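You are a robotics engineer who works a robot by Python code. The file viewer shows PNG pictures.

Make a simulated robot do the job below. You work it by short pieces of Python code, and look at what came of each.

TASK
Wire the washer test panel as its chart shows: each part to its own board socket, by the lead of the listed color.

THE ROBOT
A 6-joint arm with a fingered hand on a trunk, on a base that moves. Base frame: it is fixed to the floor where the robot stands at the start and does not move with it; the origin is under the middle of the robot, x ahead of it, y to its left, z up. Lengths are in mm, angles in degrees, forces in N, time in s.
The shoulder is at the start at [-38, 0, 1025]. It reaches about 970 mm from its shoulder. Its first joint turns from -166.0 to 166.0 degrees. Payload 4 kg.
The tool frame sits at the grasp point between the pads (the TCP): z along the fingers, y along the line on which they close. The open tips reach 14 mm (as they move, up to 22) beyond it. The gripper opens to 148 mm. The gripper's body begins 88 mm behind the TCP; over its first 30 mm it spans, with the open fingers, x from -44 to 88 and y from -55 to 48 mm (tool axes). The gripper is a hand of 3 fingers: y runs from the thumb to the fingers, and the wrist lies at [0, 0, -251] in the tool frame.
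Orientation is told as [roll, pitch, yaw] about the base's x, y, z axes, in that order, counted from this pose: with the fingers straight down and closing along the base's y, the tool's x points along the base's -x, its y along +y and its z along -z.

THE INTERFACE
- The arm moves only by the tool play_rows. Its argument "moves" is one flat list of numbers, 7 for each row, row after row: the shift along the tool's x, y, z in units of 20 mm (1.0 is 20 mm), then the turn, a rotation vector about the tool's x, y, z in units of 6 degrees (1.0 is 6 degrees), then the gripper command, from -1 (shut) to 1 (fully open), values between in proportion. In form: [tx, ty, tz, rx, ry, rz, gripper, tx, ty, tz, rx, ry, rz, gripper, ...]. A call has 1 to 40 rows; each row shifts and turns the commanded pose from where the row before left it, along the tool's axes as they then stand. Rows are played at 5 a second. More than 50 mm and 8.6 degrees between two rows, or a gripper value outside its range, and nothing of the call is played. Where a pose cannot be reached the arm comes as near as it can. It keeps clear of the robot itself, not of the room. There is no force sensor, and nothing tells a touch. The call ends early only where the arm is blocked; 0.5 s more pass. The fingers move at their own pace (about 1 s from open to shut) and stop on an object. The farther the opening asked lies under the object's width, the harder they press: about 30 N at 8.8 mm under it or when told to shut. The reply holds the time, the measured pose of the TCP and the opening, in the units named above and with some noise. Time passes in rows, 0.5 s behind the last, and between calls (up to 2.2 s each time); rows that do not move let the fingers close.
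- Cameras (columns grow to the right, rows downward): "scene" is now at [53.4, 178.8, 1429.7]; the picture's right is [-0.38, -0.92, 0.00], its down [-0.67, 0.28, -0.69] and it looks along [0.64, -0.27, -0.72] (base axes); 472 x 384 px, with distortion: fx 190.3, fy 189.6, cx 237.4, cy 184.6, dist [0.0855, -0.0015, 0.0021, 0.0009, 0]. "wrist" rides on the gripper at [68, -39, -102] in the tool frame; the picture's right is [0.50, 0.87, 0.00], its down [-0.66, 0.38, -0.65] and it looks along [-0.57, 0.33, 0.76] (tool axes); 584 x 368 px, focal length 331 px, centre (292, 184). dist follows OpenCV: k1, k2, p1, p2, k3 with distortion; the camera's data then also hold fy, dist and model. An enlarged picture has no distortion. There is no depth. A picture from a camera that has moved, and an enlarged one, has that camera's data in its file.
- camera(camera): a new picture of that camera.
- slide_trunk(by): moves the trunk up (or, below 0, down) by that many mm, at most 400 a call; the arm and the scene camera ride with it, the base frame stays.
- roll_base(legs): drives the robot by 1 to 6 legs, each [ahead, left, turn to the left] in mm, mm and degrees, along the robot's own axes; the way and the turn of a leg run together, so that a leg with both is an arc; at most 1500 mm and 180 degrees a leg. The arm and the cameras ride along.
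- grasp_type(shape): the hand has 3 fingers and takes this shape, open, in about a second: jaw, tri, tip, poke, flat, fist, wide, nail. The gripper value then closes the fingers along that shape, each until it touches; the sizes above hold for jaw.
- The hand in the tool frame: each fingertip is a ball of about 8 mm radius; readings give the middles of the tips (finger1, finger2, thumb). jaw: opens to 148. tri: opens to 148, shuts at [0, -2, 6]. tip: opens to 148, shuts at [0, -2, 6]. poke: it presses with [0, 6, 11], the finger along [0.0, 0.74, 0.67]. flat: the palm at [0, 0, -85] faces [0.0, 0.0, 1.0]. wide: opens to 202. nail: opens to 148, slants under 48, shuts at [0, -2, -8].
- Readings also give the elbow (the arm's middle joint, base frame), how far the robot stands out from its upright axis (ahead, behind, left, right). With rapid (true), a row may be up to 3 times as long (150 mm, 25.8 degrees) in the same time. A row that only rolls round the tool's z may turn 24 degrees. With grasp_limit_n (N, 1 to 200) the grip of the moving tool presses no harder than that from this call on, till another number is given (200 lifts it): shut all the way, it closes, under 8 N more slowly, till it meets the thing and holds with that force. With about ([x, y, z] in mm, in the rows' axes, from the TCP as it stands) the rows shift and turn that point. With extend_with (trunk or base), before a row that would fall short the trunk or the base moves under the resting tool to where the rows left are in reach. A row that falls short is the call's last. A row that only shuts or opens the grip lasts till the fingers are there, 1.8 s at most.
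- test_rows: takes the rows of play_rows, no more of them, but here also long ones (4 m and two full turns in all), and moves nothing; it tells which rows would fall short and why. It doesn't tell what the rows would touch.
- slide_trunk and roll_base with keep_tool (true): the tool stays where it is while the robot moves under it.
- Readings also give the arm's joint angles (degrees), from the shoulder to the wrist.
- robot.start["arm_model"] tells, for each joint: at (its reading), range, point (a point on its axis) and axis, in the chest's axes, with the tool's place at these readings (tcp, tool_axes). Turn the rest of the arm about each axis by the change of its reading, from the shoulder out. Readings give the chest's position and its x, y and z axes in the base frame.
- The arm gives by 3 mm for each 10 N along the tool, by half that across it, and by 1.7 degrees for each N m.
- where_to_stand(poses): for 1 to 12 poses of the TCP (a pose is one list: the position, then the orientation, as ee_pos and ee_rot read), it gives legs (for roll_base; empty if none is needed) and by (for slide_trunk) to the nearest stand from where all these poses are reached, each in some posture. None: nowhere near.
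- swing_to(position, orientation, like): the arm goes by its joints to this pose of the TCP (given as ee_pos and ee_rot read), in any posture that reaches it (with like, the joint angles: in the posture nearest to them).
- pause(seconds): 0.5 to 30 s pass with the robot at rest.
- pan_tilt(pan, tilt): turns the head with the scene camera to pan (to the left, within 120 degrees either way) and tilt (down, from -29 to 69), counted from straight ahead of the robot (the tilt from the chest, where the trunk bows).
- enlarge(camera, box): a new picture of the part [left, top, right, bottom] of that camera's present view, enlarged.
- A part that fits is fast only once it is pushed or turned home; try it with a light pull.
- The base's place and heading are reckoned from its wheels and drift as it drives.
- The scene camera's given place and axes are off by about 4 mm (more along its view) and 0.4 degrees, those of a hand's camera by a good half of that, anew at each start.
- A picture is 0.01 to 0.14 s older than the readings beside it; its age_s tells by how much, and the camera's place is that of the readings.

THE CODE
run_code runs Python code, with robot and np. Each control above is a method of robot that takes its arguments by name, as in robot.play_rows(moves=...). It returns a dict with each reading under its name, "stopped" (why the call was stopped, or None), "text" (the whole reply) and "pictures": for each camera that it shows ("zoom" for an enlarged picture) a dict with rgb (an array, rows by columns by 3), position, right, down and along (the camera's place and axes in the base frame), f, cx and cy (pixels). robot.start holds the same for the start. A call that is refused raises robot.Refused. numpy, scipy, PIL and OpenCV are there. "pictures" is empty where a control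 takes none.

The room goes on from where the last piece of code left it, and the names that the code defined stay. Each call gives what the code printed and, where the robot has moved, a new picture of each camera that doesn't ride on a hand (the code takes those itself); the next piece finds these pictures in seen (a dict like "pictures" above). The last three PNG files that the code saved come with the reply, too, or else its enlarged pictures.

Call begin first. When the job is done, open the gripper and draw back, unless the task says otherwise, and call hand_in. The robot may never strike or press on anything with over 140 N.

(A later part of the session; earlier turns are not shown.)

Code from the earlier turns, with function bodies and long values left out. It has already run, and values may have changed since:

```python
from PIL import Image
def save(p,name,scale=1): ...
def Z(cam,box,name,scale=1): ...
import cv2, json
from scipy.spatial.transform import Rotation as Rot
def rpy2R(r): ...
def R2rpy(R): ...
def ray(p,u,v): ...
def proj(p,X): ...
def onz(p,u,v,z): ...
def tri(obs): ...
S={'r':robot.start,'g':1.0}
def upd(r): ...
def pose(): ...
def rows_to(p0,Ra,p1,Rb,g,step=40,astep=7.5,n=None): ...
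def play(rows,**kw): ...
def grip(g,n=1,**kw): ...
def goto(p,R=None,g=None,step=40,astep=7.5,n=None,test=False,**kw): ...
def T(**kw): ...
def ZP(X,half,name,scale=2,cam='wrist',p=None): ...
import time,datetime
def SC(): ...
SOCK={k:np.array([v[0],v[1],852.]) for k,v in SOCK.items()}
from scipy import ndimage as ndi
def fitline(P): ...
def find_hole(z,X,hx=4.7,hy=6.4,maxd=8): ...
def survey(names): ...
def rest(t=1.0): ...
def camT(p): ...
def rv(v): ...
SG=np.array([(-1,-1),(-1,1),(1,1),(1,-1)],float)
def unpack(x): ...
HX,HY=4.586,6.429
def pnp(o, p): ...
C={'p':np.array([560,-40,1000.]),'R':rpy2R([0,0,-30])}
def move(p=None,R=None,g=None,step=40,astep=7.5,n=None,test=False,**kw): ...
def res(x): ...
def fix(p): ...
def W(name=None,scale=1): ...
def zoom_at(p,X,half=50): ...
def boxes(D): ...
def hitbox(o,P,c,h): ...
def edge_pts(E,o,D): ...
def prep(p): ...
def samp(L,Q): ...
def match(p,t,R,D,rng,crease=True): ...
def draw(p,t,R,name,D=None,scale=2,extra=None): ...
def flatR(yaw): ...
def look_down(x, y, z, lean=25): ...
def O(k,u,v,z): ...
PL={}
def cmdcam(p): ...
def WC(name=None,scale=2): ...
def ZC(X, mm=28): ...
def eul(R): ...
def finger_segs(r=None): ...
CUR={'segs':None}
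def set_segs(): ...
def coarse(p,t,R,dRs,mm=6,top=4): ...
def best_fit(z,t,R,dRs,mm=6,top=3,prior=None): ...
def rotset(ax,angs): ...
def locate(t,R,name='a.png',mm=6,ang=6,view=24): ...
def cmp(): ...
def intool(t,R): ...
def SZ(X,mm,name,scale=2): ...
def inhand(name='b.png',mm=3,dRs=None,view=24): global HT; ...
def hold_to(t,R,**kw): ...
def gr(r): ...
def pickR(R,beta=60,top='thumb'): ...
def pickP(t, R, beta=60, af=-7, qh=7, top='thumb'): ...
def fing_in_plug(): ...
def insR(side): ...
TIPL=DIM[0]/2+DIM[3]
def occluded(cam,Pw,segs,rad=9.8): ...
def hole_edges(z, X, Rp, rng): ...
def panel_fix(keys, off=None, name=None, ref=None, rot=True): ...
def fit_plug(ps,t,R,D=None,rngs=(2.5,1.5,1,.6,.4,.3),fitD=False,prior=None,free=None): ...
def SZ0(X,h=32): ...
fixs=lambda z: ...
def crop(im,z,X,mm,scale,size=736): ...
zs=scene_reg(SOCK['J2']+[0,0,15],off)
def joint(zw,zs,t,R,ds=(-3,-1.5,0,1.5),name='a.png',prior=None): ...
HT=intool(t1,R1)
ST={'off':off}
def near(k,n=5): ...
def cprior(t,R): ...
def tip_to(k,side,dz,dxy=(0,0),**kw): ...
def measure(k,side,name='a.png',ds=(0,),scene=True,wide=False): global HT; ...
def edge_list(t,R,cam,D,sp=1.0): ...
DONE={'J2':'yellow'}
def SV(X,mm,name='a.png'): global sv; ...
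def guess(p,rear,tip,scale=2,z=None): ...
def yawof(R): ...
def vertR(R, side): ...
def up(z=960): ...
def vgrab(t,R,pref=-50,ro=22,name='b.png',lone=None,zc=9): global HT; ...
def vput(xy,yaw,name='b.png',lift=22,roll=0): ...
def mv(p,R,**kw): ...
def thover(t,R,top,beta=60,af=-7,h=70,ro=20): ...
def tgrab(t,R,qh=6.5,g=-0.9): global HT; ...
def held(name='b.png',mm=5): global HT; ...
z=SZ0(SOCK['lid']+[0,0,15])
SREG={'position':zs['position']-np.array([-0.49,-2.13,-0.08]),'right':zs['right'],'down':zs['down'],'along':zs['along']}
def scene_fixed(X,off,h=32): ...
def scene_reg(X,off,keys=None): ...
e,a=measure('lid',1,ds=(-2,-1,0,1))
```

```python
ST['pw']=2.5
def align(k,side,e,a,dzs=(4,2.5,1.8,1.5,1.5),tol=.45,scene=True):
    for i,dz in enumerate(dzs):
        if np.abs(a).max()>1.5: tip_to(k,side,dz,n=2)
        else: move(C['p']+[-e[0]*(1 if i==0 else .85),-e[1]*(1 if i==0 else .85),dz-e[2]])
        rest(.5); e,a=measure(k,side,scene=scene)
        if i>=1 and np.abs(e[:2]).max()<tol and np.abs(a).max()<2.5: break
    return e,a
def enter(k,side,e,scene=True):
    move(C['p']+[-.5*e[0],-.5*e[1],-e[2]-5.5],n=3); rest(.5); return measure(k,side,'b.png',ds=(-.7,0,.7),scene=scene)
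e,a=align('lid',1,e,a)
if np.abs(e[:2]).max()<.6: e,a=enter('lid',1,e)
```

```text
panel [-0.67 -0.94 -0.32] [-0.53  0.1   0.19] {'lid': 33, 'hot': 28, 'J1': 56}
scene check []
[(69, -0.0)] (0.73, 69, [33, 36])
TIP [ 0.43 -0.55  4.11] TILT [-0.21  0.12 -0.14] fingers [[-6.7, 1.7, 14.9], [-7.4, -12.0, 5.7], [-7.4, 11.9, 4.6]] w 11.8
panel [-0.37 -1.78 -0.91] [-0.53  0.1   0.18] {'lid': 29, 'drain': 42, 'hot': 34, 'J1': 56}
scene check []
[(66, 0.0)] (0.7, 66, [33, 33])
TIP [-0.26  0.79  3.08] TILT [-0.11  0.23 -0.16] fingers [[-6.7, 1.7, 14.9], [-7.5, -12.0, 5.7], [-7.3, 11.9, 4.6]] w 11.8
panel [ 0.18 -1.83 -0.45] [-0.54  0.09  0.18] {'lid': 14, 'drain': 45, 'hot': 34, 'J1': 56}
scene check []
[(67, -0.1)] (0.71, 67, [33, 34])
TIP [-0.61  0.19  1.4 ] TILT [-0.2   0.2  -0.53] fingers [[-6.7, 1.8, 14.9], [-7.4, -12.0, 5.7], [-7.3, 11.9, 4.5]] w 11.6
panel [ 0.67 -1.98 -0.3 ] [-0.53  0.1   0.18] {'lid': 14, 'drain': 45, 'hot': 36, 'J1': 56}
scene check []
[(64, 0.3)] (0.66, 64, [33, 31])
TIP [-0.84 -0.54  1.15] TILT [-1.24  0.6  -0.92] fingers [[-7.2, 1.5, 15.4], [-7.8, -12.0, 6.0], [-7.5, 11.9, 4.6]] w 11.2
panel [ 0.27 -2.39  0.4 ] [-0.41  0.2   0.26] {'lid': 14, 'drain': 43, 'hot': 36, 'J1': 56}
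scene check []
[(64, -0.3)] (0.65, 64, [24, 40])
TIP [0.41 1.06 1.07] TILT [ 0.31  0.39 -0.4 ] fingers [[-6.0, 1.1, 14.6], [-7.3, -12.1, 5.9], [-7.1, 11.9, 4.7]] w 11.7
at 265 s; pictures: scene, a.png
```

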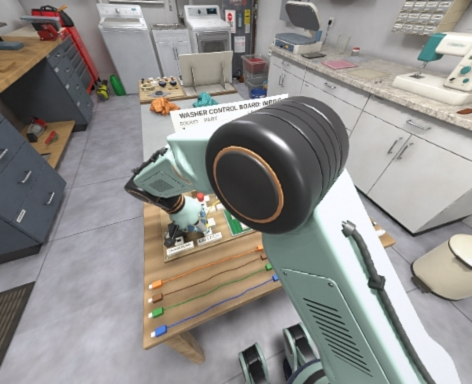

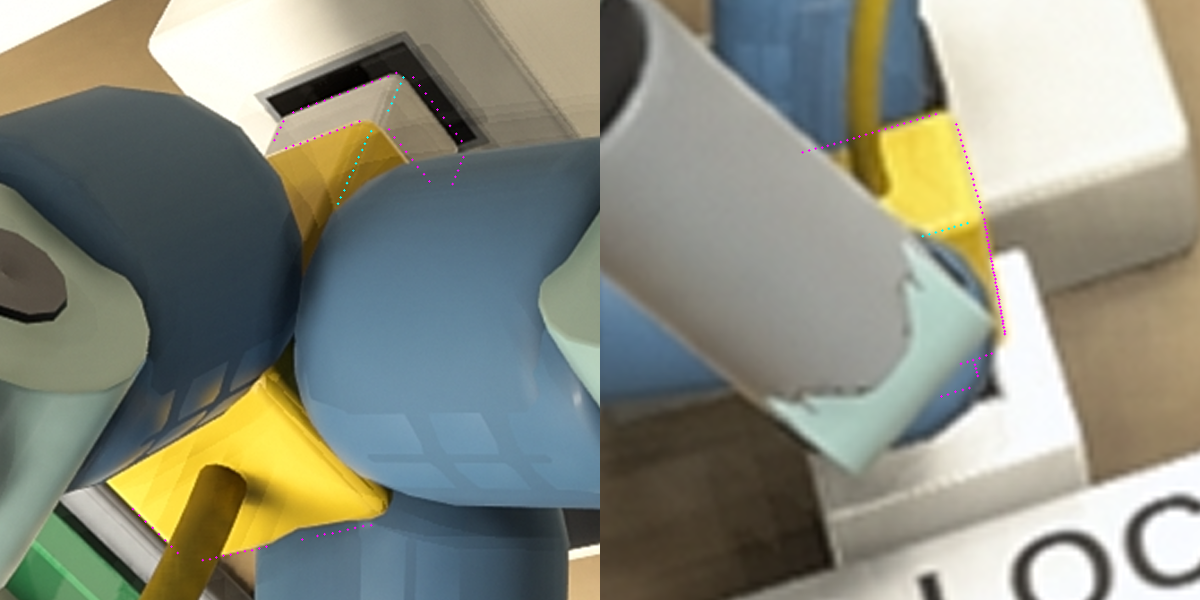

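```python
_match=match
def match(p,t,R,D,rng,crease=True):
    E,q,nn,w,ppm,o=_match(p,t,R,D,rng,crease)
    if len(E) and crease:
        if p['rgb'].shape[1]==472: w=w*.55
        else: w=w*np.where(E[:,0]==1,1.4,1)*np.where(E[:,7]>0,1,.6)
    return E,q,nn,w,ppm,o
def joint(zw,zs,t,R,ds=(-3,-1.5,0,1.5),name='a.png',prior=None):
    res=[]; ray_=(t-zw['position'])/np.linalg.norm(t-zw['position']); ps=[zw]+([zs] if zs is not None else [])
    starts=[(t+d*ray_,R) for d in ds]
    for sc,t1,R1 in coarse(zw,t,R,rotset(R[:,1],[-3,-1.5,0,1.5,3]),1.5,top=2): starts.append((t1,R1))
    for t0_,R0_ in starts:
        t1,R1,_,q=fit_plug(ps,t0_,R0_,rngs=(1.2,1,.6,.4,.3),prior=prior); res.append((q[2][0]+.5*sum(q[2][1:]),t1,R1,q))
    res.sort(key=lambda a:-a[0]); _,t1,R1,q=res[0]
    if ST.get('v'): print([(r[0],round(float((r[1]-t)@ray_),1)) for r in res],q)
    ST['q']=q
    if name:
        ims=[crop(draw(zw,t1,R1,None),zw,t1+R1[:,0]*4,20,2,500)]
        if zs is not None: ims.append(crop(draw(zs,t1,R1,None,scale=6),zs,t1+R1[:,0]*8,30,6,500))
        Image.fromarray(np.hstack(ims)).save(name)
    return t1,R1
ST['v']=True; ST['pw']=1.5
e,a=measure('lid',1)
```

```text
panel [ 0.27 -2.39  0.4 ] [-0.41  0.19  0.26] {'lid': 14, 'drain': 43, 'hot': 36, 'J1': 56}
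scene check []
[(47.5, 0.4), (46.5, 0.4), (46.5, 0.4)] (0.65, 63, [32, 31])
TIP [0.55 0.13 0.84] TILT [-1.38  0.15 -0.42] fingers [[-6.7, 1.2, 14.7], [-7.7, -12.0, 6.0], [-7.6, 11.9, 4.8]] w 11.7
at 265 s; pictures: a.png
```

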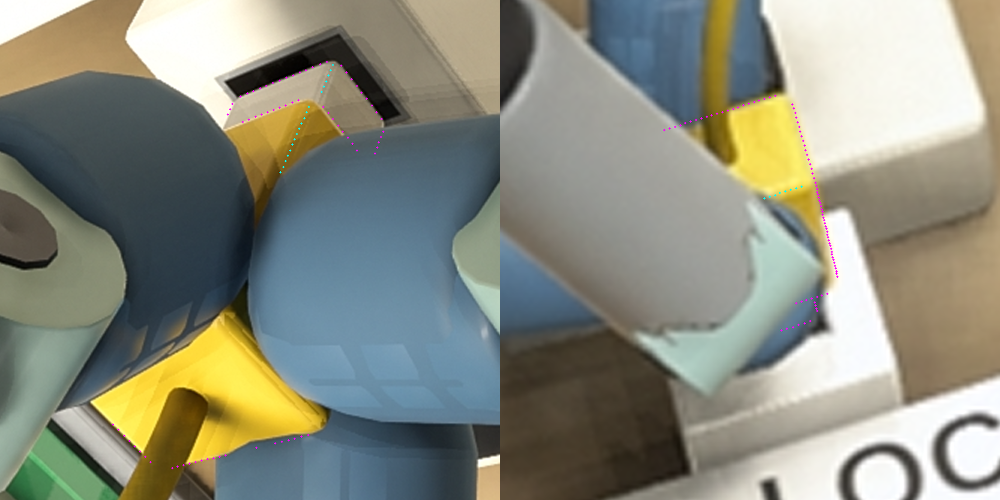

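```python
e,a=enter('lid',1,e)
```

```text
panel [ 0.25 -2.71 -0.83] [-0.39  0.22  0.26] {'drain': 56, 'hot': 39, 'J1': 56}
scene check []
[(37.5, -1.1), (36.5, -1.1), (36.0, -1.1), (36.0, -1.1), (28.5, -0.1)] (0.73, 56, [19, 37])
TIP [-2.32  0.27 -2.86] TILT [-1.75  5.42 -0.5 ] fingers [[-6.0, 0.9, 14.6], [-7.6, -12.1, 6.0], [-5.2, 11.7, 4.8]] w 11.8
at 267 s; pictures: scene, b.png
```

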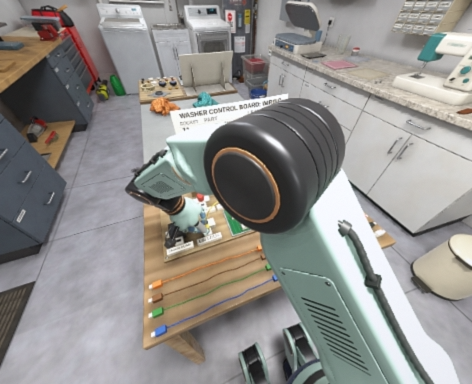

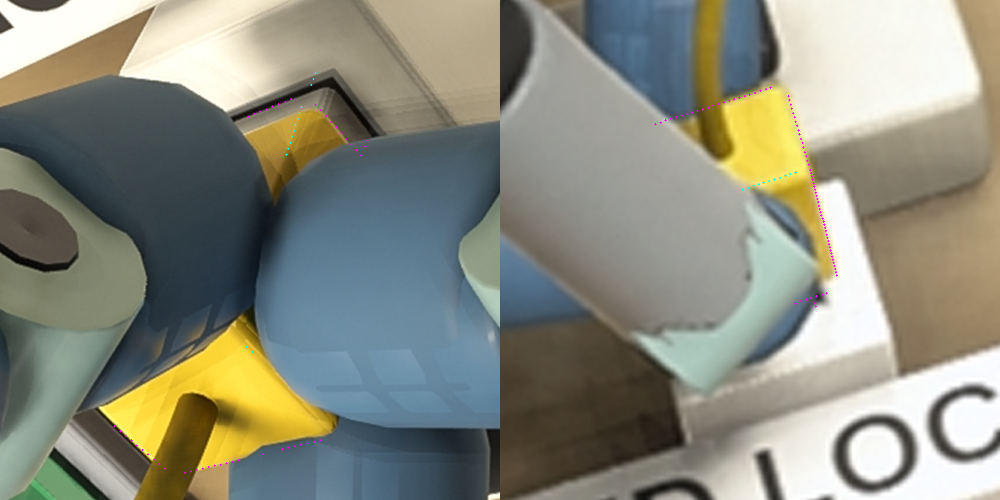

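```python
def measure_in(k,side,name='a.png',scene=True,hold=True):
    global HT
    set_segs(); t=C['p']+C['R']@HT[0]; R=C['R']@HT[1]; zw=ZC(t+R[:,0]*4,22); CUR['plug']=(t,R)
    ST['off']=panel_fix(near(k,8),ST['off'],ref=k)
    X=SOCK[k]+ST['off']; Ri=insR(side)
    def pr(t,R):
        e=t+R[:,0]*(TIPL-3)-X; return np.r_[e[:2]/.12,np.degrees(Rot.from_matrix(R@Ri.T).as_rotvec())/.6]
    zs=scene_reg(SOCK[k]+[0,0,15],ST['off']) if scene else None
    ps=[zw]+([zs] if zs is not None else []); res=[]
    for dz in (-1.5,0,1.5,3):
        t1,R1,_,q=fit_plug(ps,np.r_[X[:2],t[2]+dz],Ri,rngs=(1.2,1,.6,.4,.3),prior=pr); res.append((q[2][0]+.5*sum(q[2][1:]),t1,R1,q))
    res.sort(key=lambda a:-a[0]); _,t,R,q=res[0]; HT=intool(t,R)
    ims=[crop(draw(zw,t,R,None),zw,t+R[:,0]*4,20,2,500)]
    if zs is not None: ims.append(crop(draw(zs,t,R,None,scale=6),zs,t+R[:,0]*8,30,6,500))
    if name: Image.fromarray(np.hstack(ims)).save(name)
    e=t+R[:,0]*TIPL-X; print('IN',e,'TILT',np.degrees(Rot.from_matrix(R@Ri.T).as_rotvec()),q,fing_in_plug()); return e
def push(d):
    move(C['p']+[0,0,-d],n=max(1,int(d/2))); ST['off']=ST['off']+[0,0,-.25*d]; rest(.5)
e=measure_in('lid',1,'a.png')
grip(-1,2); push(7); e=measure_in('lid',1,'b.png')
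push(4.5); e=measure_in('lid',1,'c.png')
```

```text
panel [ 0.25 -2.71 -0.84] [-0.39  0.22  0.26] {'drain': 56, 'hot': 39, 'J1': 56}
scene check []
IN [-0.07 -0.01 -3.09] TILT [-2.2   0.46  0.82] (0.71, 55, [15, 40]) [[-6.3, 0.5, 14.7], [-6.7, -12.4, 5.8], [-6.4, 11.5, 5.1]]
panel [ 0.14 -4.29 -4.86] [-0.43  0.34  0.23] {'drain': 56, 'hot': 51, 'J1': 55, 'cold': 7, 'J2': 0}
scene check []
IN [ 0.12  0.02 -5.82] TILT [-0.66  1.86 -0.02] (0.26, 19, [16, 3]) [[-6.8, 1.7, 17.1], [-7.0, -11.2, 9.0], [-6.5, 12.1, 7.6]]
panel [ 0.15 -3.71 -4.82] [-0.48  0.36  0.27] {'drain': 56, 'hot': 56, 'J1': 55, 'J2': 0}
scene check []
IN [ 0.02  0.13 -9.57] TILT [-2.35  0.57 -0.57] (0.53, 36, [11, 25]) [[-6.5, 1.1, 15.6], [-5.9, -12.1, 6.6], [-6.1, 11.5, 6.0]]
at 270 s; pictures: scene, a.png, b.png, c.png
```

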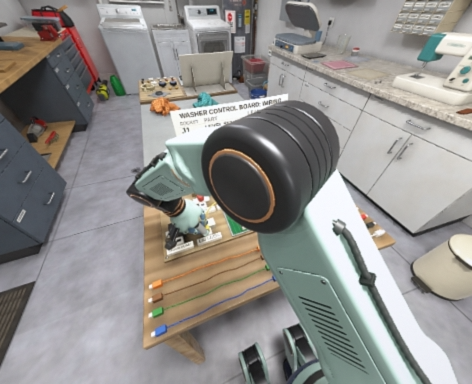

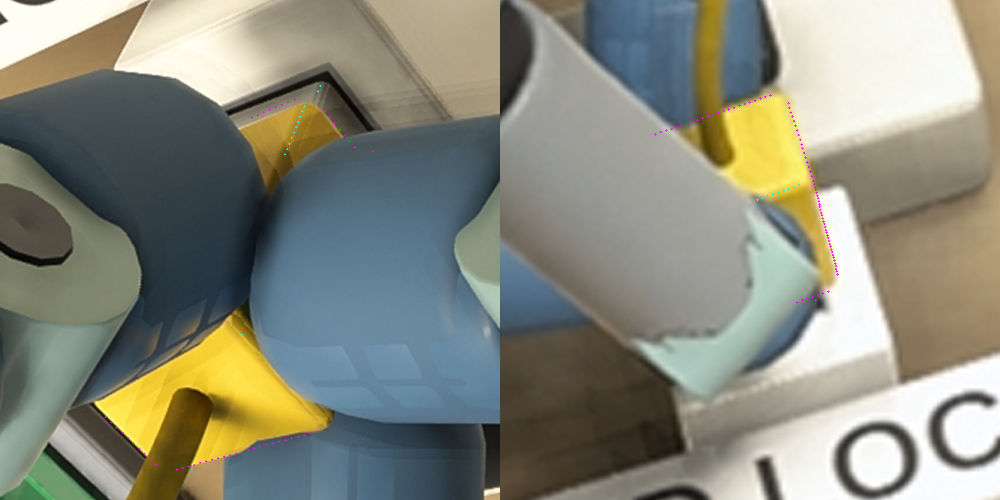

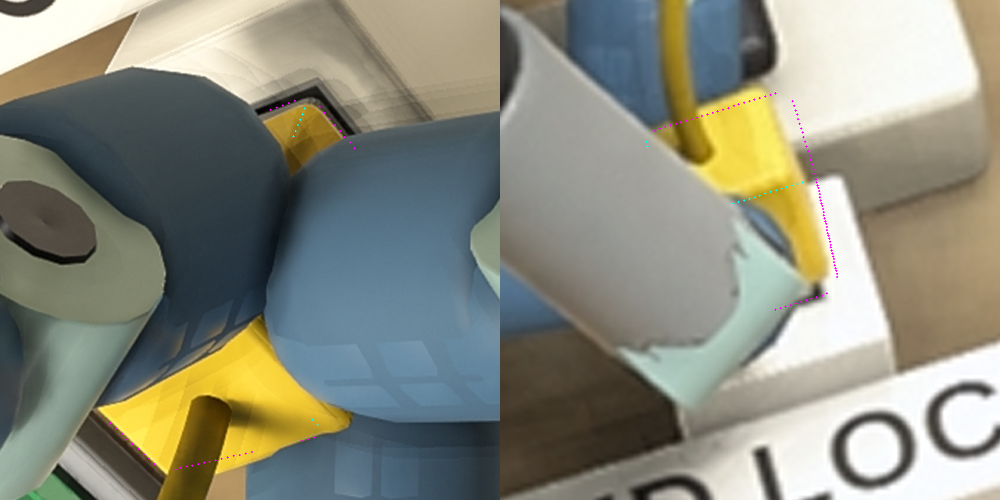

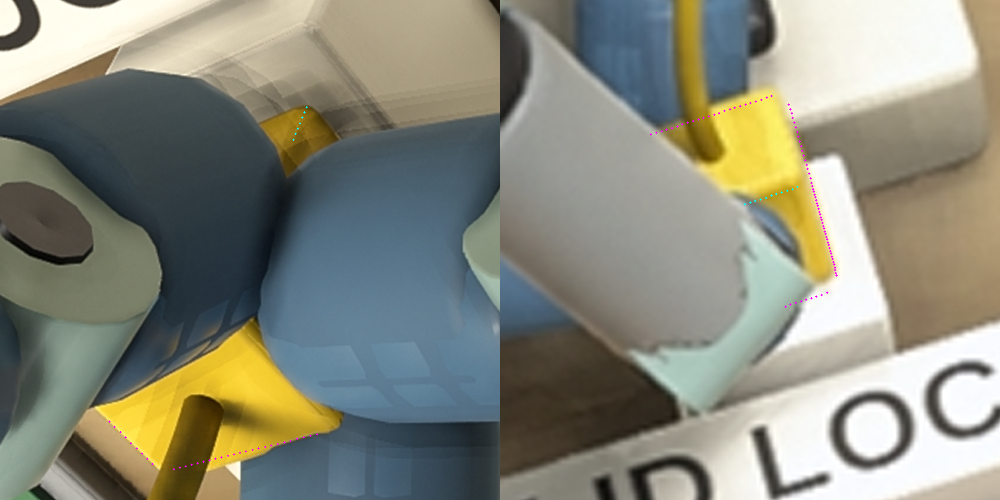

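```python
move(C['p']+[0,-1,0]); push(2); e=measure_in('lid',1,'a.png')
def release(k,side,z0,back=True,scene=True):
    d=z0-ST['off'][2]; move(C['p']+[0,0,d+1.0],n=3); ST['off'][2]+=d+1.0; rest(.5)   # unload and pull lightly
    move(C['p']+[0,0,-1]); ST['off'][2]-=1; grip(gr(20)); rest(.5)
    e=measure_in(k,side,'b.png',scene=scene)
    if back: move(C['p']+[0,12*side,15],step=10); move(C['p']+[0,45*side,70],step=20); rest(.5)
    return e
e=release('lid',1,-0.3)
move([520,-120,1020],[0,0,-30]); rest(.5); SV([640,60,860],170,'c.png');
```

```text
panel [-0.05 -3.99 -6.7 ] [-0.59  0.4   0.27] {'drain': 56, 'hot': 53, 'J1': 56, 'J2': 0}
scene check []
IN [-0.05  0.04 -6.76] TILT [-1.66 -0.65  0.01] (0.68, 50, [9, 41]) [[-3.4, 0.1, 15.4], [-2.6, -13.0, 6.3], [-3.3, 10.6, 5.9]]
panel [-0.06 -1.32 -1.05] [-0.44  0.17  0.25] {'drain': 39, 'hot': 56, 'J1': 56, 'J2': 0}
scene check []
IN [-0.05 -0.13 -9.25] TILT [0.65 1.46 0.13] (0.73, 78, [46, 32]) [[4.5, -0.7, 26.3], [-7.5, -15.7, -2.5], [-5.4, 18.8, 0.9]]
at 281 s; pictures: scene, a.png, b.png, c.png
```

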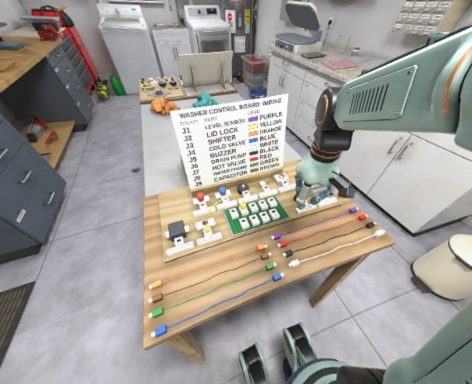

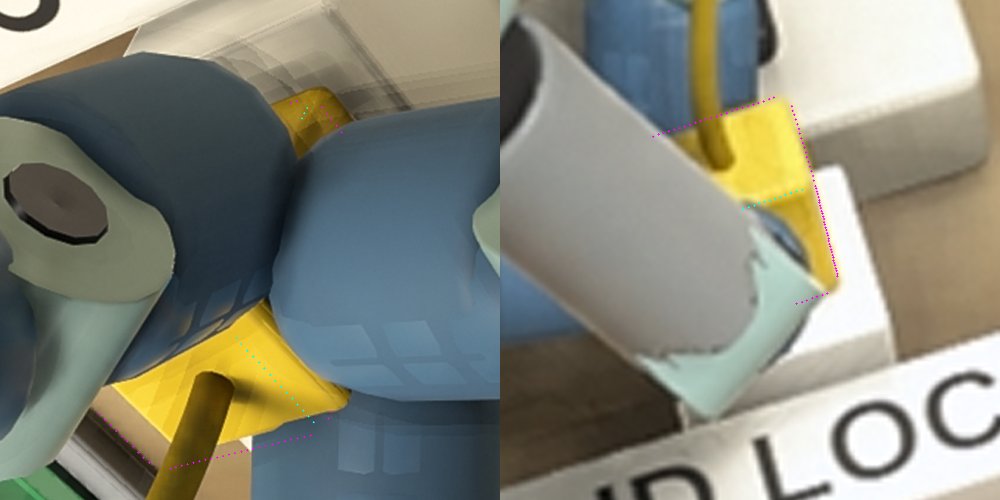

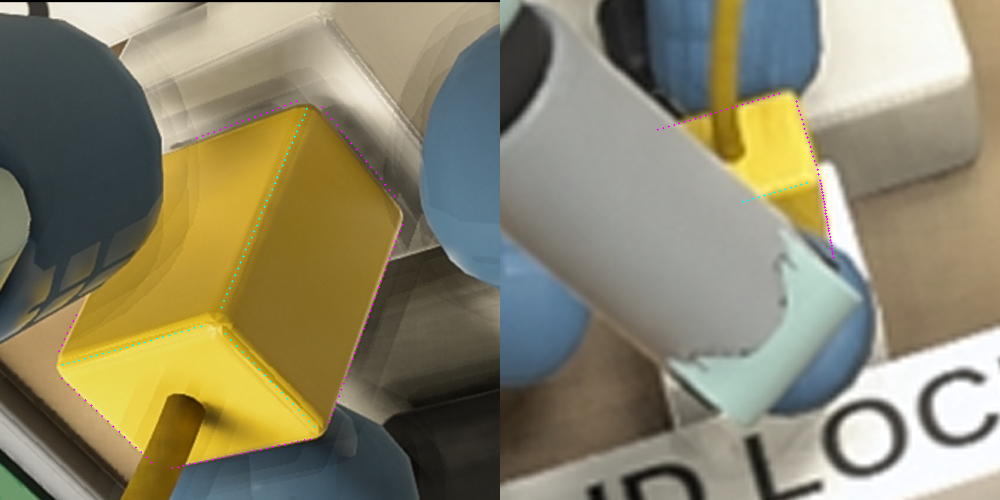

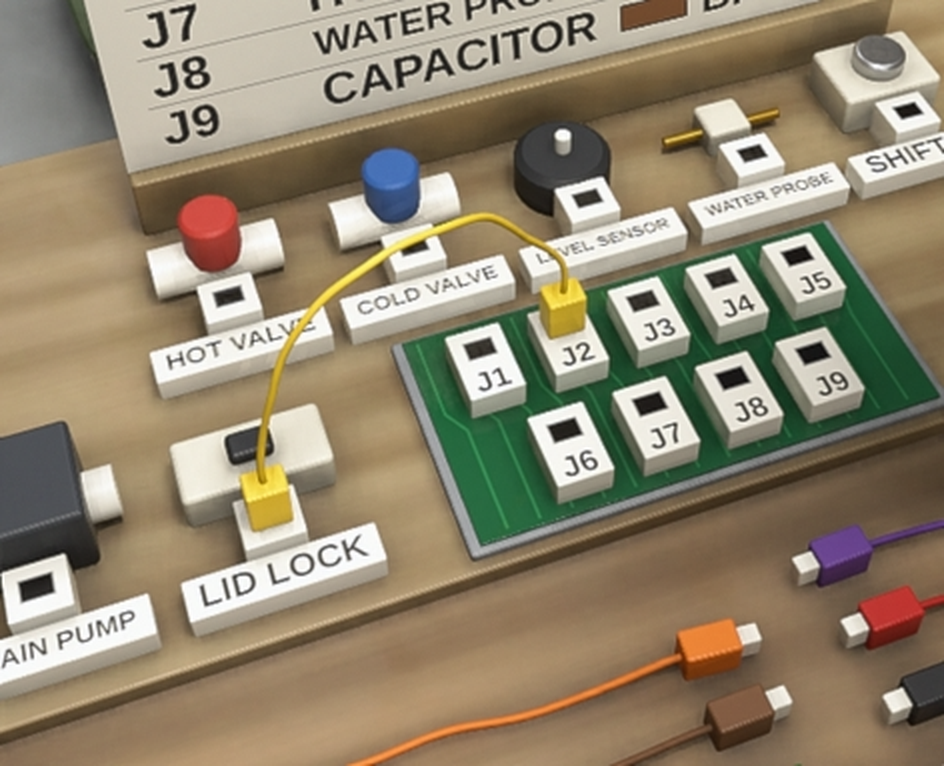

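```python
DONE['lid']='yellow'; ST['v']=False
t,R=vgrab(*PL['purpleI'],lone=-1,ro=21,name='c.png')
t,R=vput([538,130],78,lift=28)
up(); SV([550,-30,840],200);
```

```text
plug [531.6 -68.5 830. ] [ 0.14  0.26 91.16] (1.0, 109, [109])
plug [532.92 -67.59 829.89] [ 0.36  0.1  89.99] (0.99, 71, [71])
in hand [-2.7   7.5   8.08] a [0.24 0.97 0.02] h [ 0.02  0.02 -1.  ] (0.83, 38, [38]) [[11.4, 5.0, 4.6], [-13.0, 6.8, 5.2], [0.0, -13.3, 5.6]]
[-0.74  1.09 74.85]
plug [538.34 130.78 828.32] [ 0.78  0.55 82.49] (0.89, 76, [76])
at 297 s; pictures: scene, c.png, b.png, a.png
```

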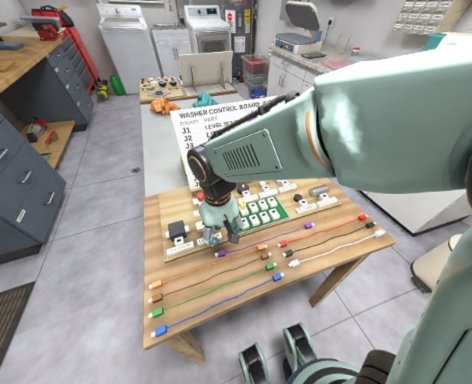

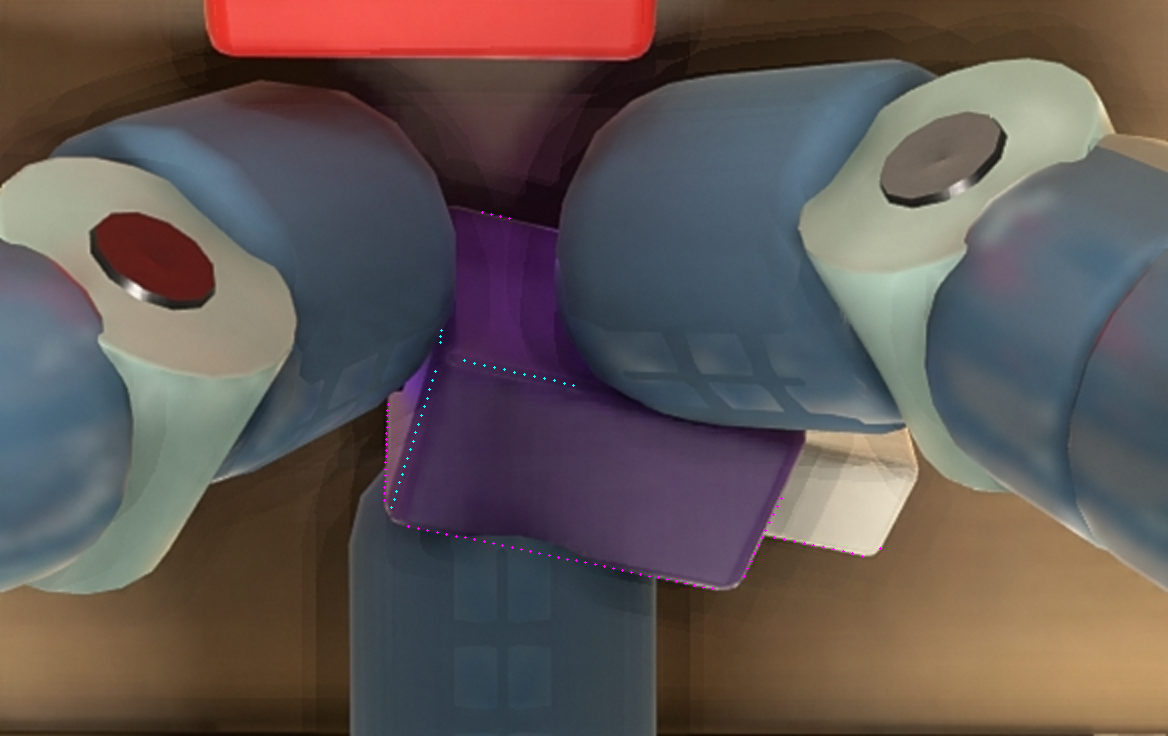

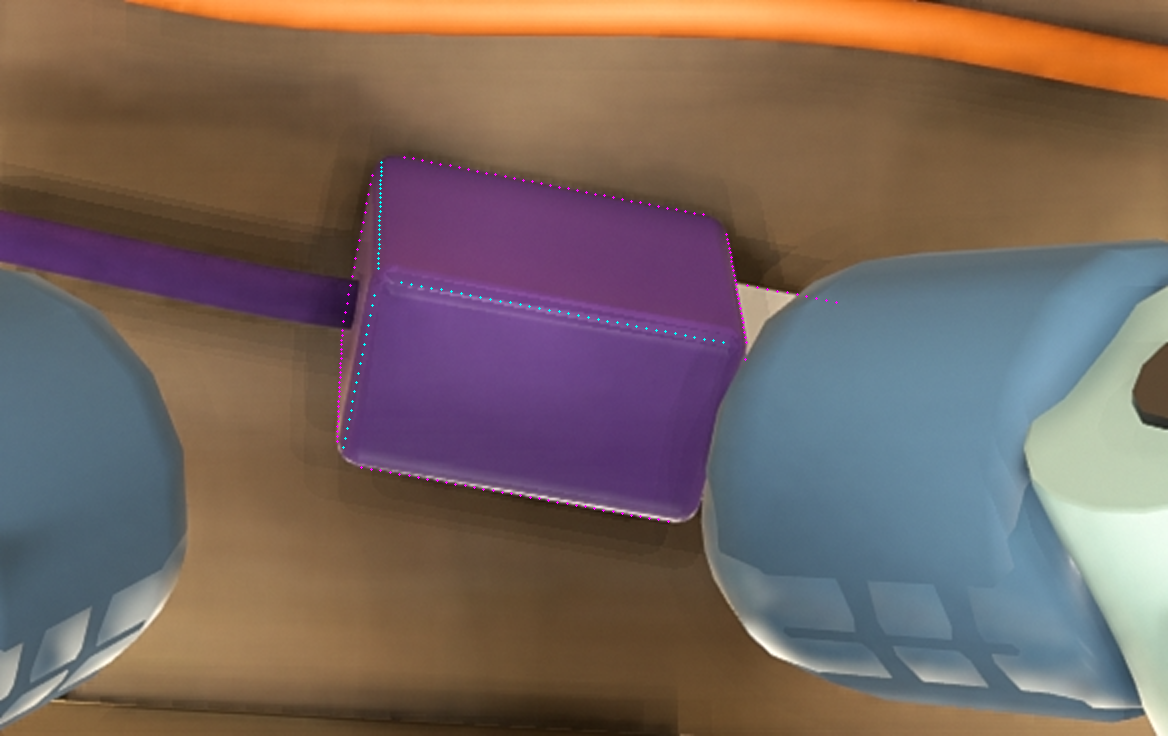

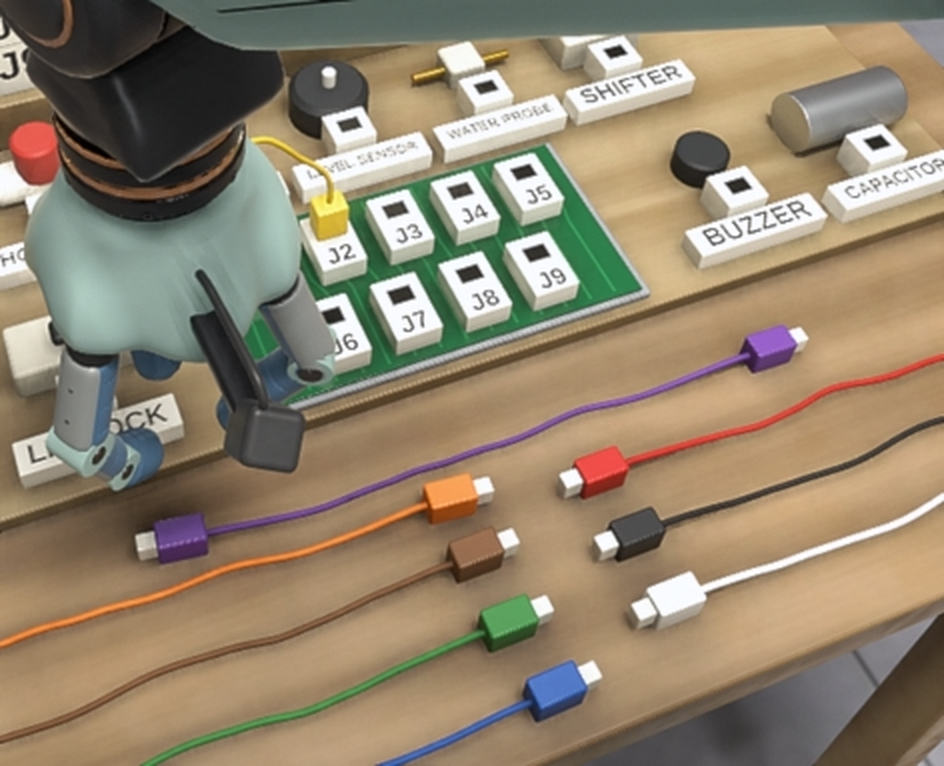

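```python
t,R=thover(t,R,'f1',beta=58)
o=tgrab(t,R,g=-0.86)
```

```text
plug [539.   131.66 826.08] [ 1.54 -0.23 82.95] (0.88, 49, [49])
plug [540.68 131.68 825.94] [-0.03 -0.85 83.19] (0.96, 85, [85])
plug [543.03 131.75 821.47] [ 0.08 -1.13 83.96] (0.94, 77, [77])
open [[7.4, 1.6, 27.2], [-8.3, -13.3, 2.8], [-7.5, 19.0, 3.0]]
NOT CLOSING
at 304 s; pictures: scene, a.png
```

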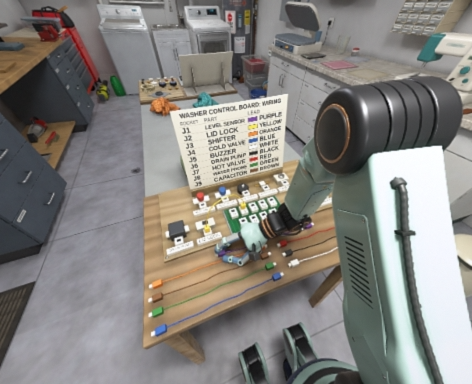

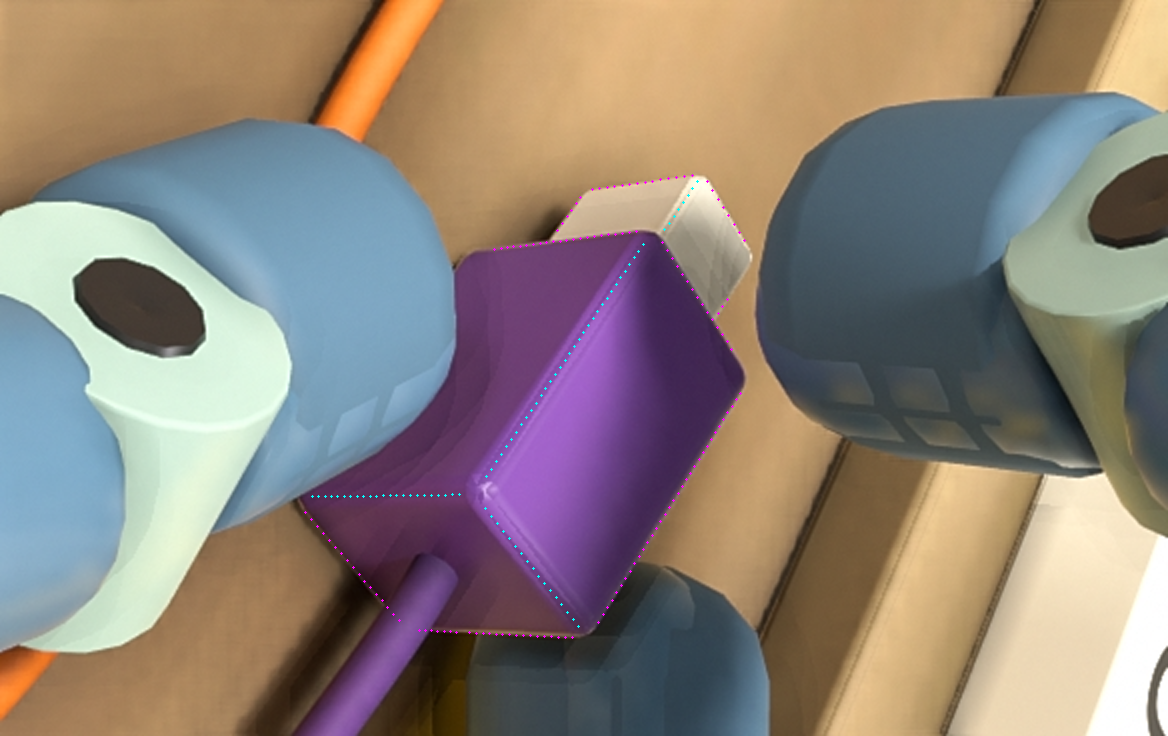

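```python
move(C['p']+[-2,0,28],step=10)
t=np.array([539,131.7,826.5]); R=flatR(83)
t,R=thover(t,R,'f1',beta=52,h=26)
o=tgrab(t,R,g=-0.86,qh=6)
```

```text
plug [538.38 132.26 826.51] [ 0.24 -0.33 83.18] (0.97, 63, [63])
plug [538.32 131.22 827.35] [-0.18 -0.21 83.17] (0.93, 82, [82])
plug [539.96 130.62 824.13] [-0.44  0.01 83.3 ] (0.93, 76, [76])
open [[11.0, 1.3, 25.7], [-9.0, -13.5, 1.3], [-8.8, 17.6, 3.2]]
held [-7.14 -3.74 13.13] lean 23.8 [[-2.9, -1.4, 18.5], [-6.5, -11.8, 6.4], [-7.1, 10.7, 5.5]] 11.8
at 312 s; pictures: scene, a.png, b.png
```

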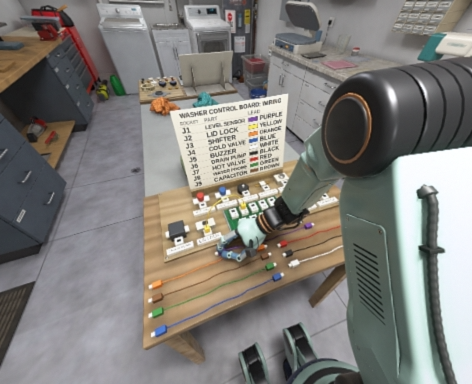

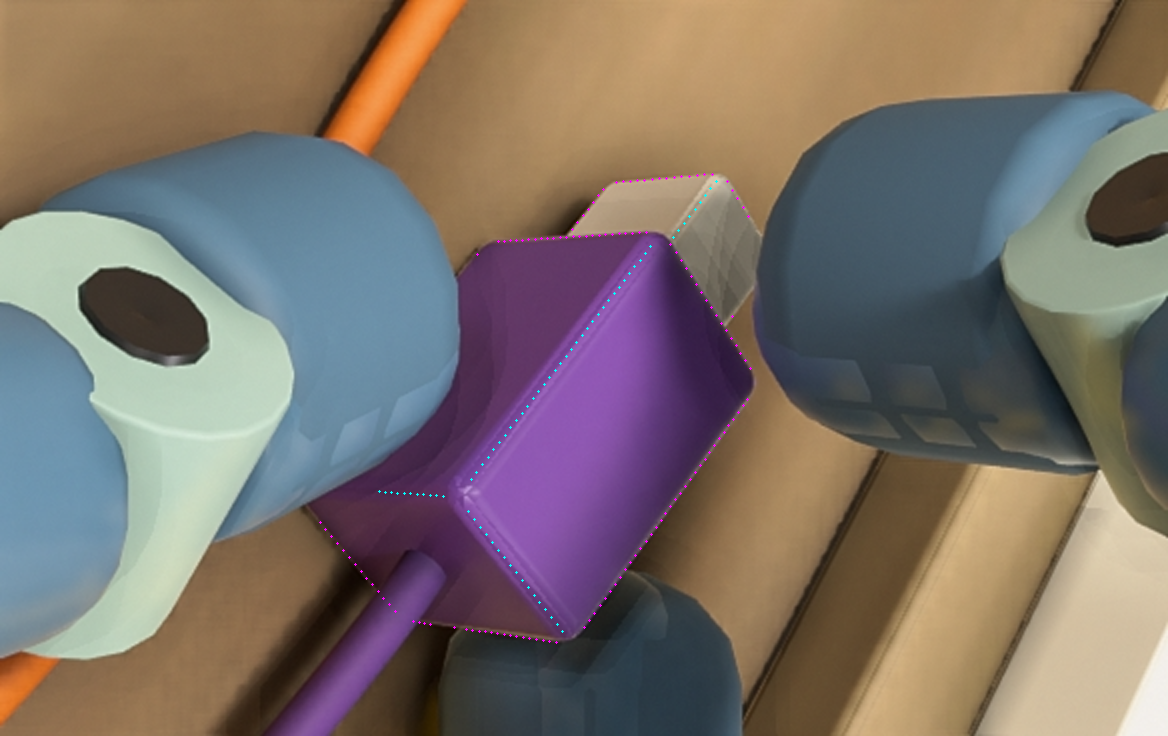

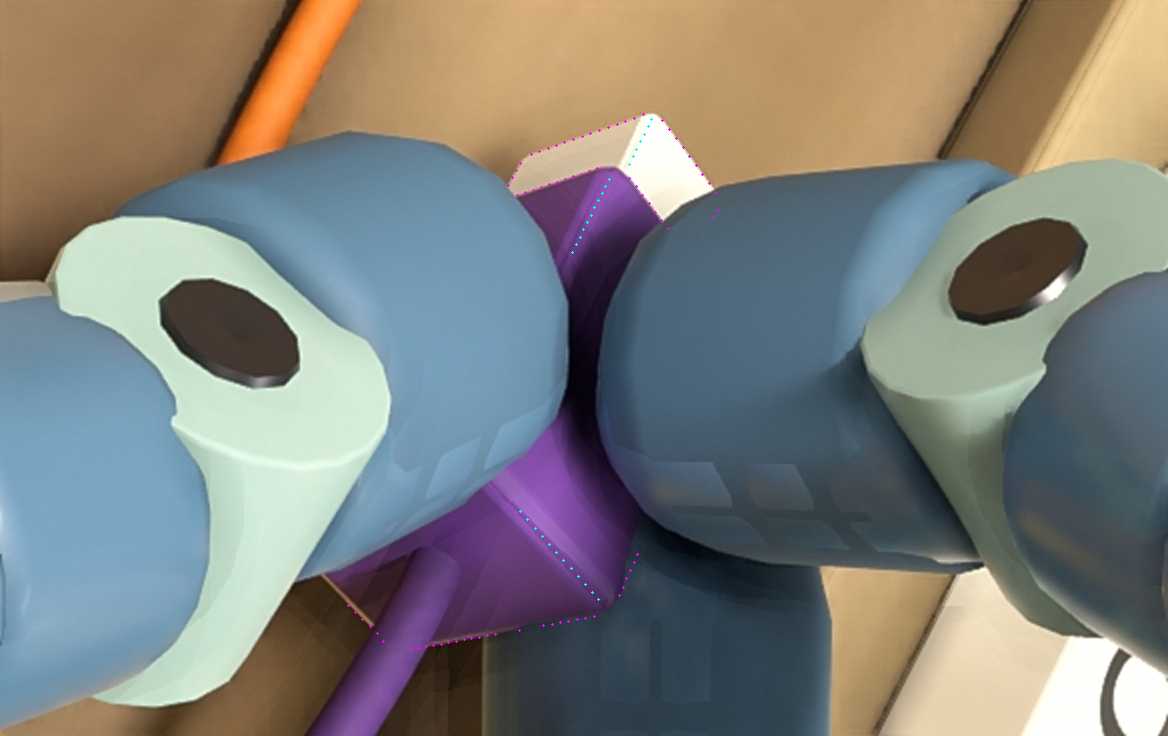

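```python
ST['off']=np.array([0.,-1,0])
hold_to([540,90,905],flatR(88),step=25)
hold_to([545,47,905],insR(1))
hold_to(SOCK['J1']+[-50,0,TIPL+22],insR(1),step=20); hold_to(SOCK['J1']+[0,0,TIPL+18],insR(1),step=12); tip_to('J1',1,9,step=15); rest(.5)
ST['v']=True
e,a=measure('J1',1,wide=True); WC('c.png'); SV([640,0,880],170,'b.png');
```

```text
panel [ 0.16 -0.29 -0.5 ] [-0.23  0.37  0.13] {'J1': 33, 'J6': 56, 'J7': 56, 'level': 30}
scene check [[0.1, 0.0], [0.1, 0.2], [0.1, -0.0], [-0.0, 0.1], [0.1, 0.0]]
[(20.5, 0.1), (20.0, -0.2), (19.0, 0.3), (19.0, -0.2), (19.0, 0.1), (14.5, 0.5)] (0.36, 25, [16, 9])
TIP [-0.54  5.28  8.18] TILT [ 5.67  1.01 -2.62] fingers [[-0.6, -0.6, 16.0], [-7.9, -12.5, 1.6], [-6.5, 12.0, 1.1]] w 8.3
at 321 s; pictures: scene, a.png, c.png, b.png
```

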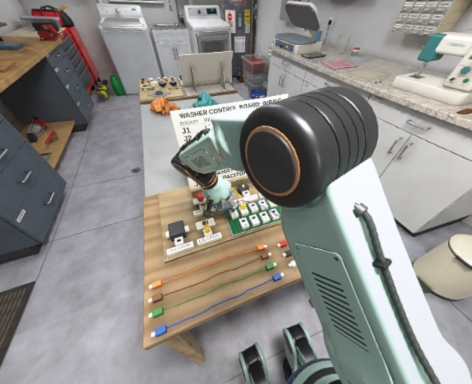

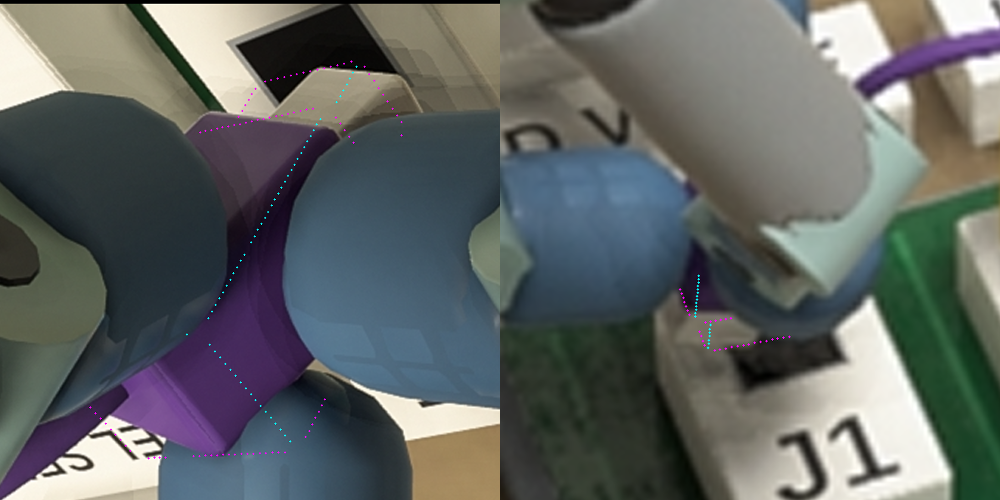

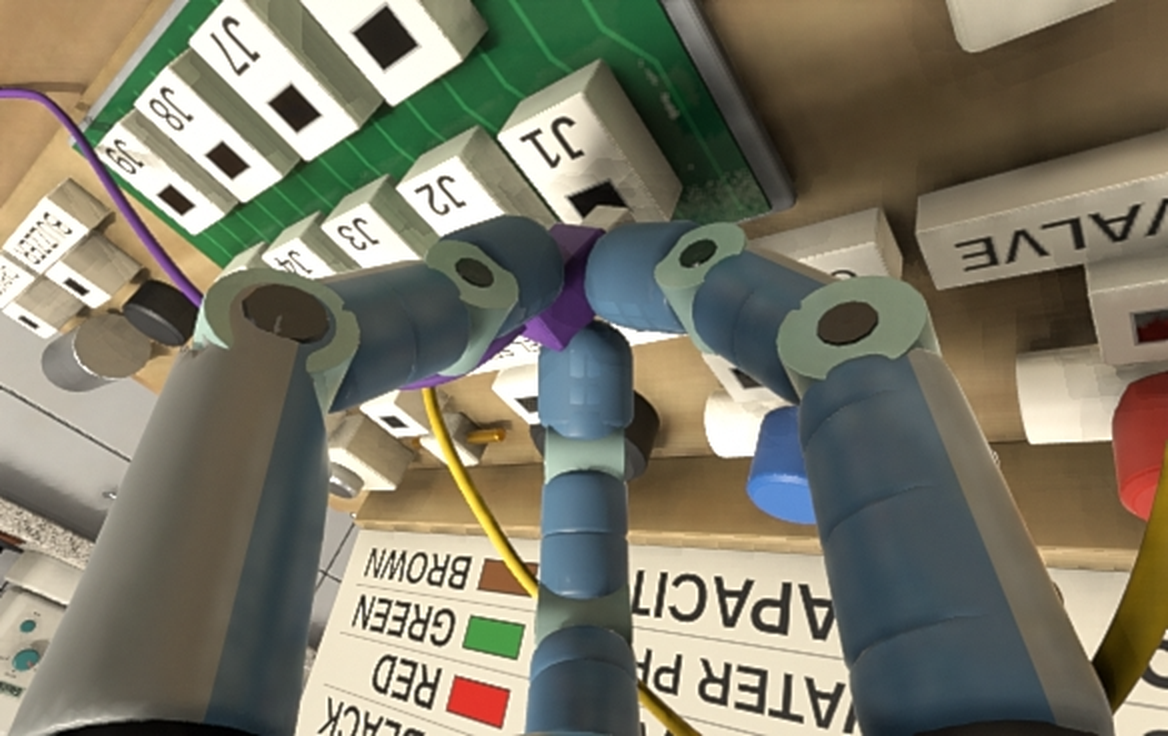

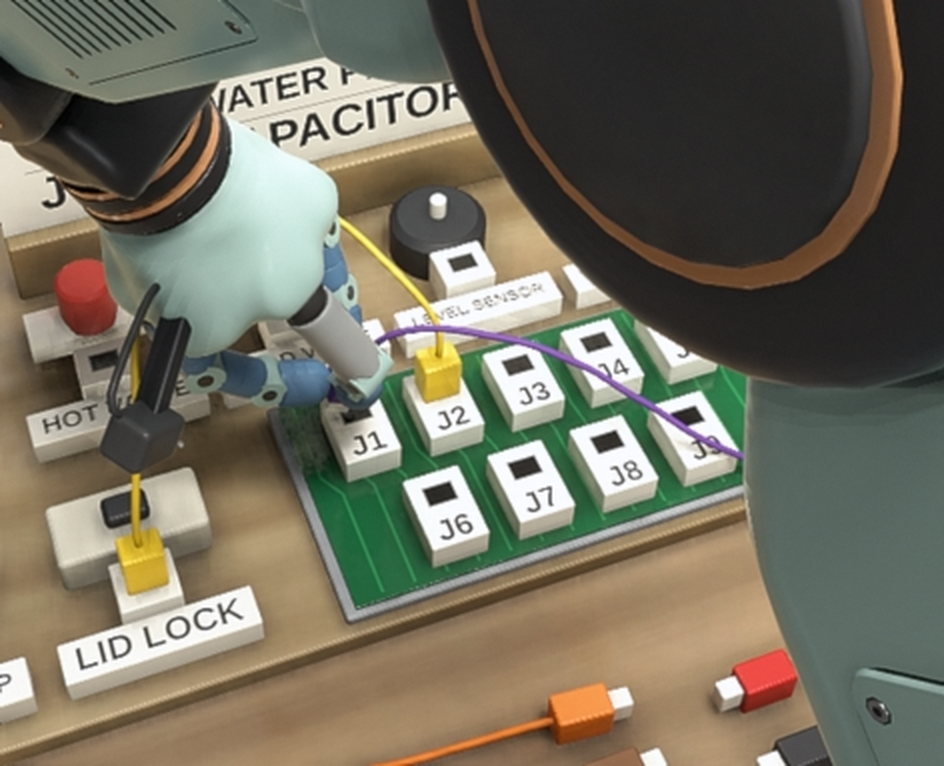

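```python
def widefit(name='a.png',aw=(-10,0,10,20,30,40),aa=(-40,-30,-20,-10,0,10,20,30,40),ah=(-10,0,10),mm=6,zs=None):
    global HT
    set_segs(); t=C['p']+C['R']@HT[0]; R=C['R']@HT[1]; zw=ZC(t+R[:,0]*4,26)
    dRs=[R@Rot.from_euler('yzx',[b,c,a_],degrees=True).as_matrix()@R.T for b in aw for c in ah for a_ in aa]
    res=[]
    for sc,t1,R1 in coarse(zw,t,R,dRs,mm,top=10):
        t2,R2,_,q=fit_plug([zw],t1,R1,rngs=(1.5,1.2,.8,.6,.4,.3)); res.append((q[1]*q[0],t2,R2,q))
    res.sort(key=lambda a:-a[0]); print([(r[3]) for r in res]); _,t,R,q=res[0]; HT=intool(t,R)
    draw(zw,t,R,name); print(HT[0],'lean',np.degrees(np.arccos(HT[1][2,0])).round(1),fing_in_plug(),np.degrees(Rot.from_matrix(R@insR(1).T).as_rotvec())); return t,R
t0=time.time(); t,R=widefit(aw=(-40,-30,-20,-10,0,10,20)); print(time.time()-t0,S['r']['fingertips'])
```

```text
[(0.81, 43, [43]), (0.78, 42, [42]), (0.76, 41, [41]), (0.76, 41, [41]), (0.76, 41, [41]), (0.68, 40, [40]), (0.55, 34, [34]), (0.54, 30, [30]), (0.5, 24, [24]), (0.46, 24, [24])]
[-5.49 -2.18 16.49] lean 48.8 [[3.8, 0.4, 19.3], [-7.4, -11.9, 8.1], [-7.1, 12.7, 7.2]] [24.96 -1.35 -2.94]
6.313279151916504 [[8.2, 5.2, 4.5], [-11.6, 8.2, 5.7], [0.1, -13.4, 6.2]]
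at 321 s; pictures: a.png
```

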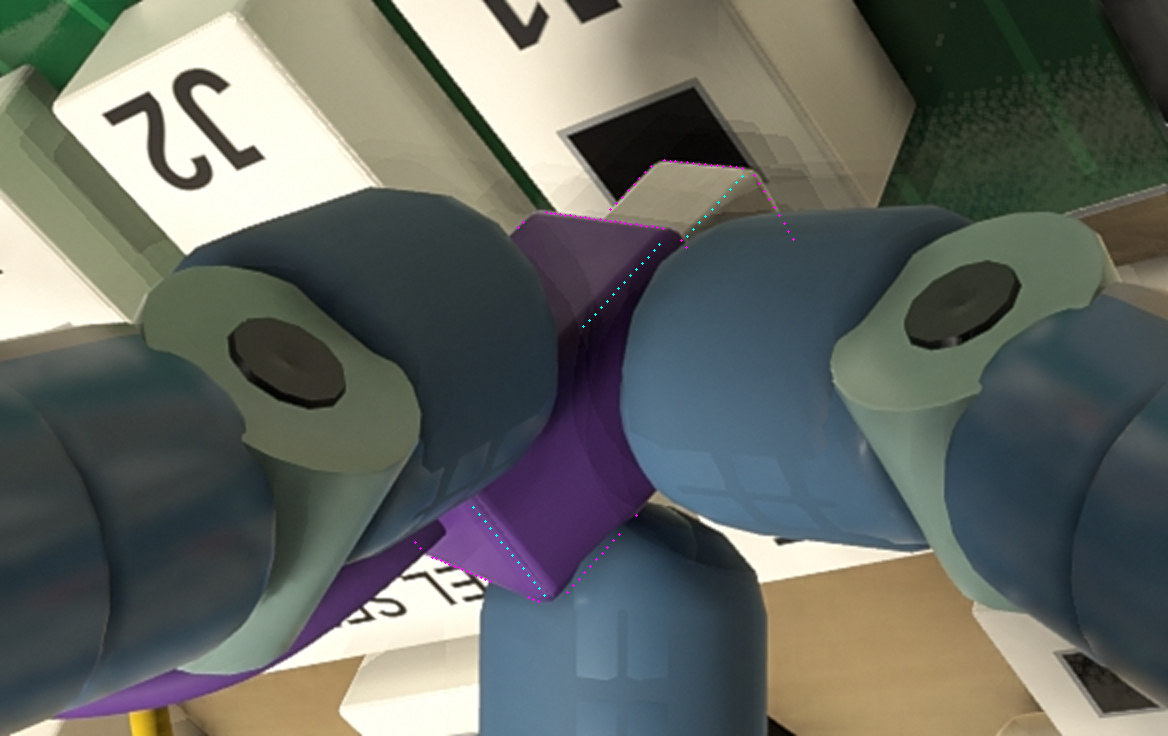

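```python
r=grip(-0.92,2); r=rest(.5); print(r['gripper_width'],r['fingertips'])
t,R=widefit(aw=(-5,0,5,10,15,20,25,30),aa=(-10,0,10),ah=(-6,0,6))
```

```text
4.7 [[6.2, 3.6, 5.3], [-10.9, 7.4, 5.8], [0.1, -12.8, 6.6]]
[(0.88, 38, [38]), (0.88, 38, [38]), (0.88, 38, [38]), (0.88, 38, [38]), (0.88, 38, [38]), (0.88, 38, [38]), (0.88, 38, [38]), (0.88, 38, [38]), (0.88, 38, [38]), (0.88, 38, [38])]
[-6.2  -1.69 17.5 ] lean 40.9 [[-0.4, 0.9, 18.2], [-9.0, -10.1, 7.6], [-7.6, 12.9, 7.6]] [17.13  0.36 -0.63]
at 323 s; pictures: scene, a.png
```

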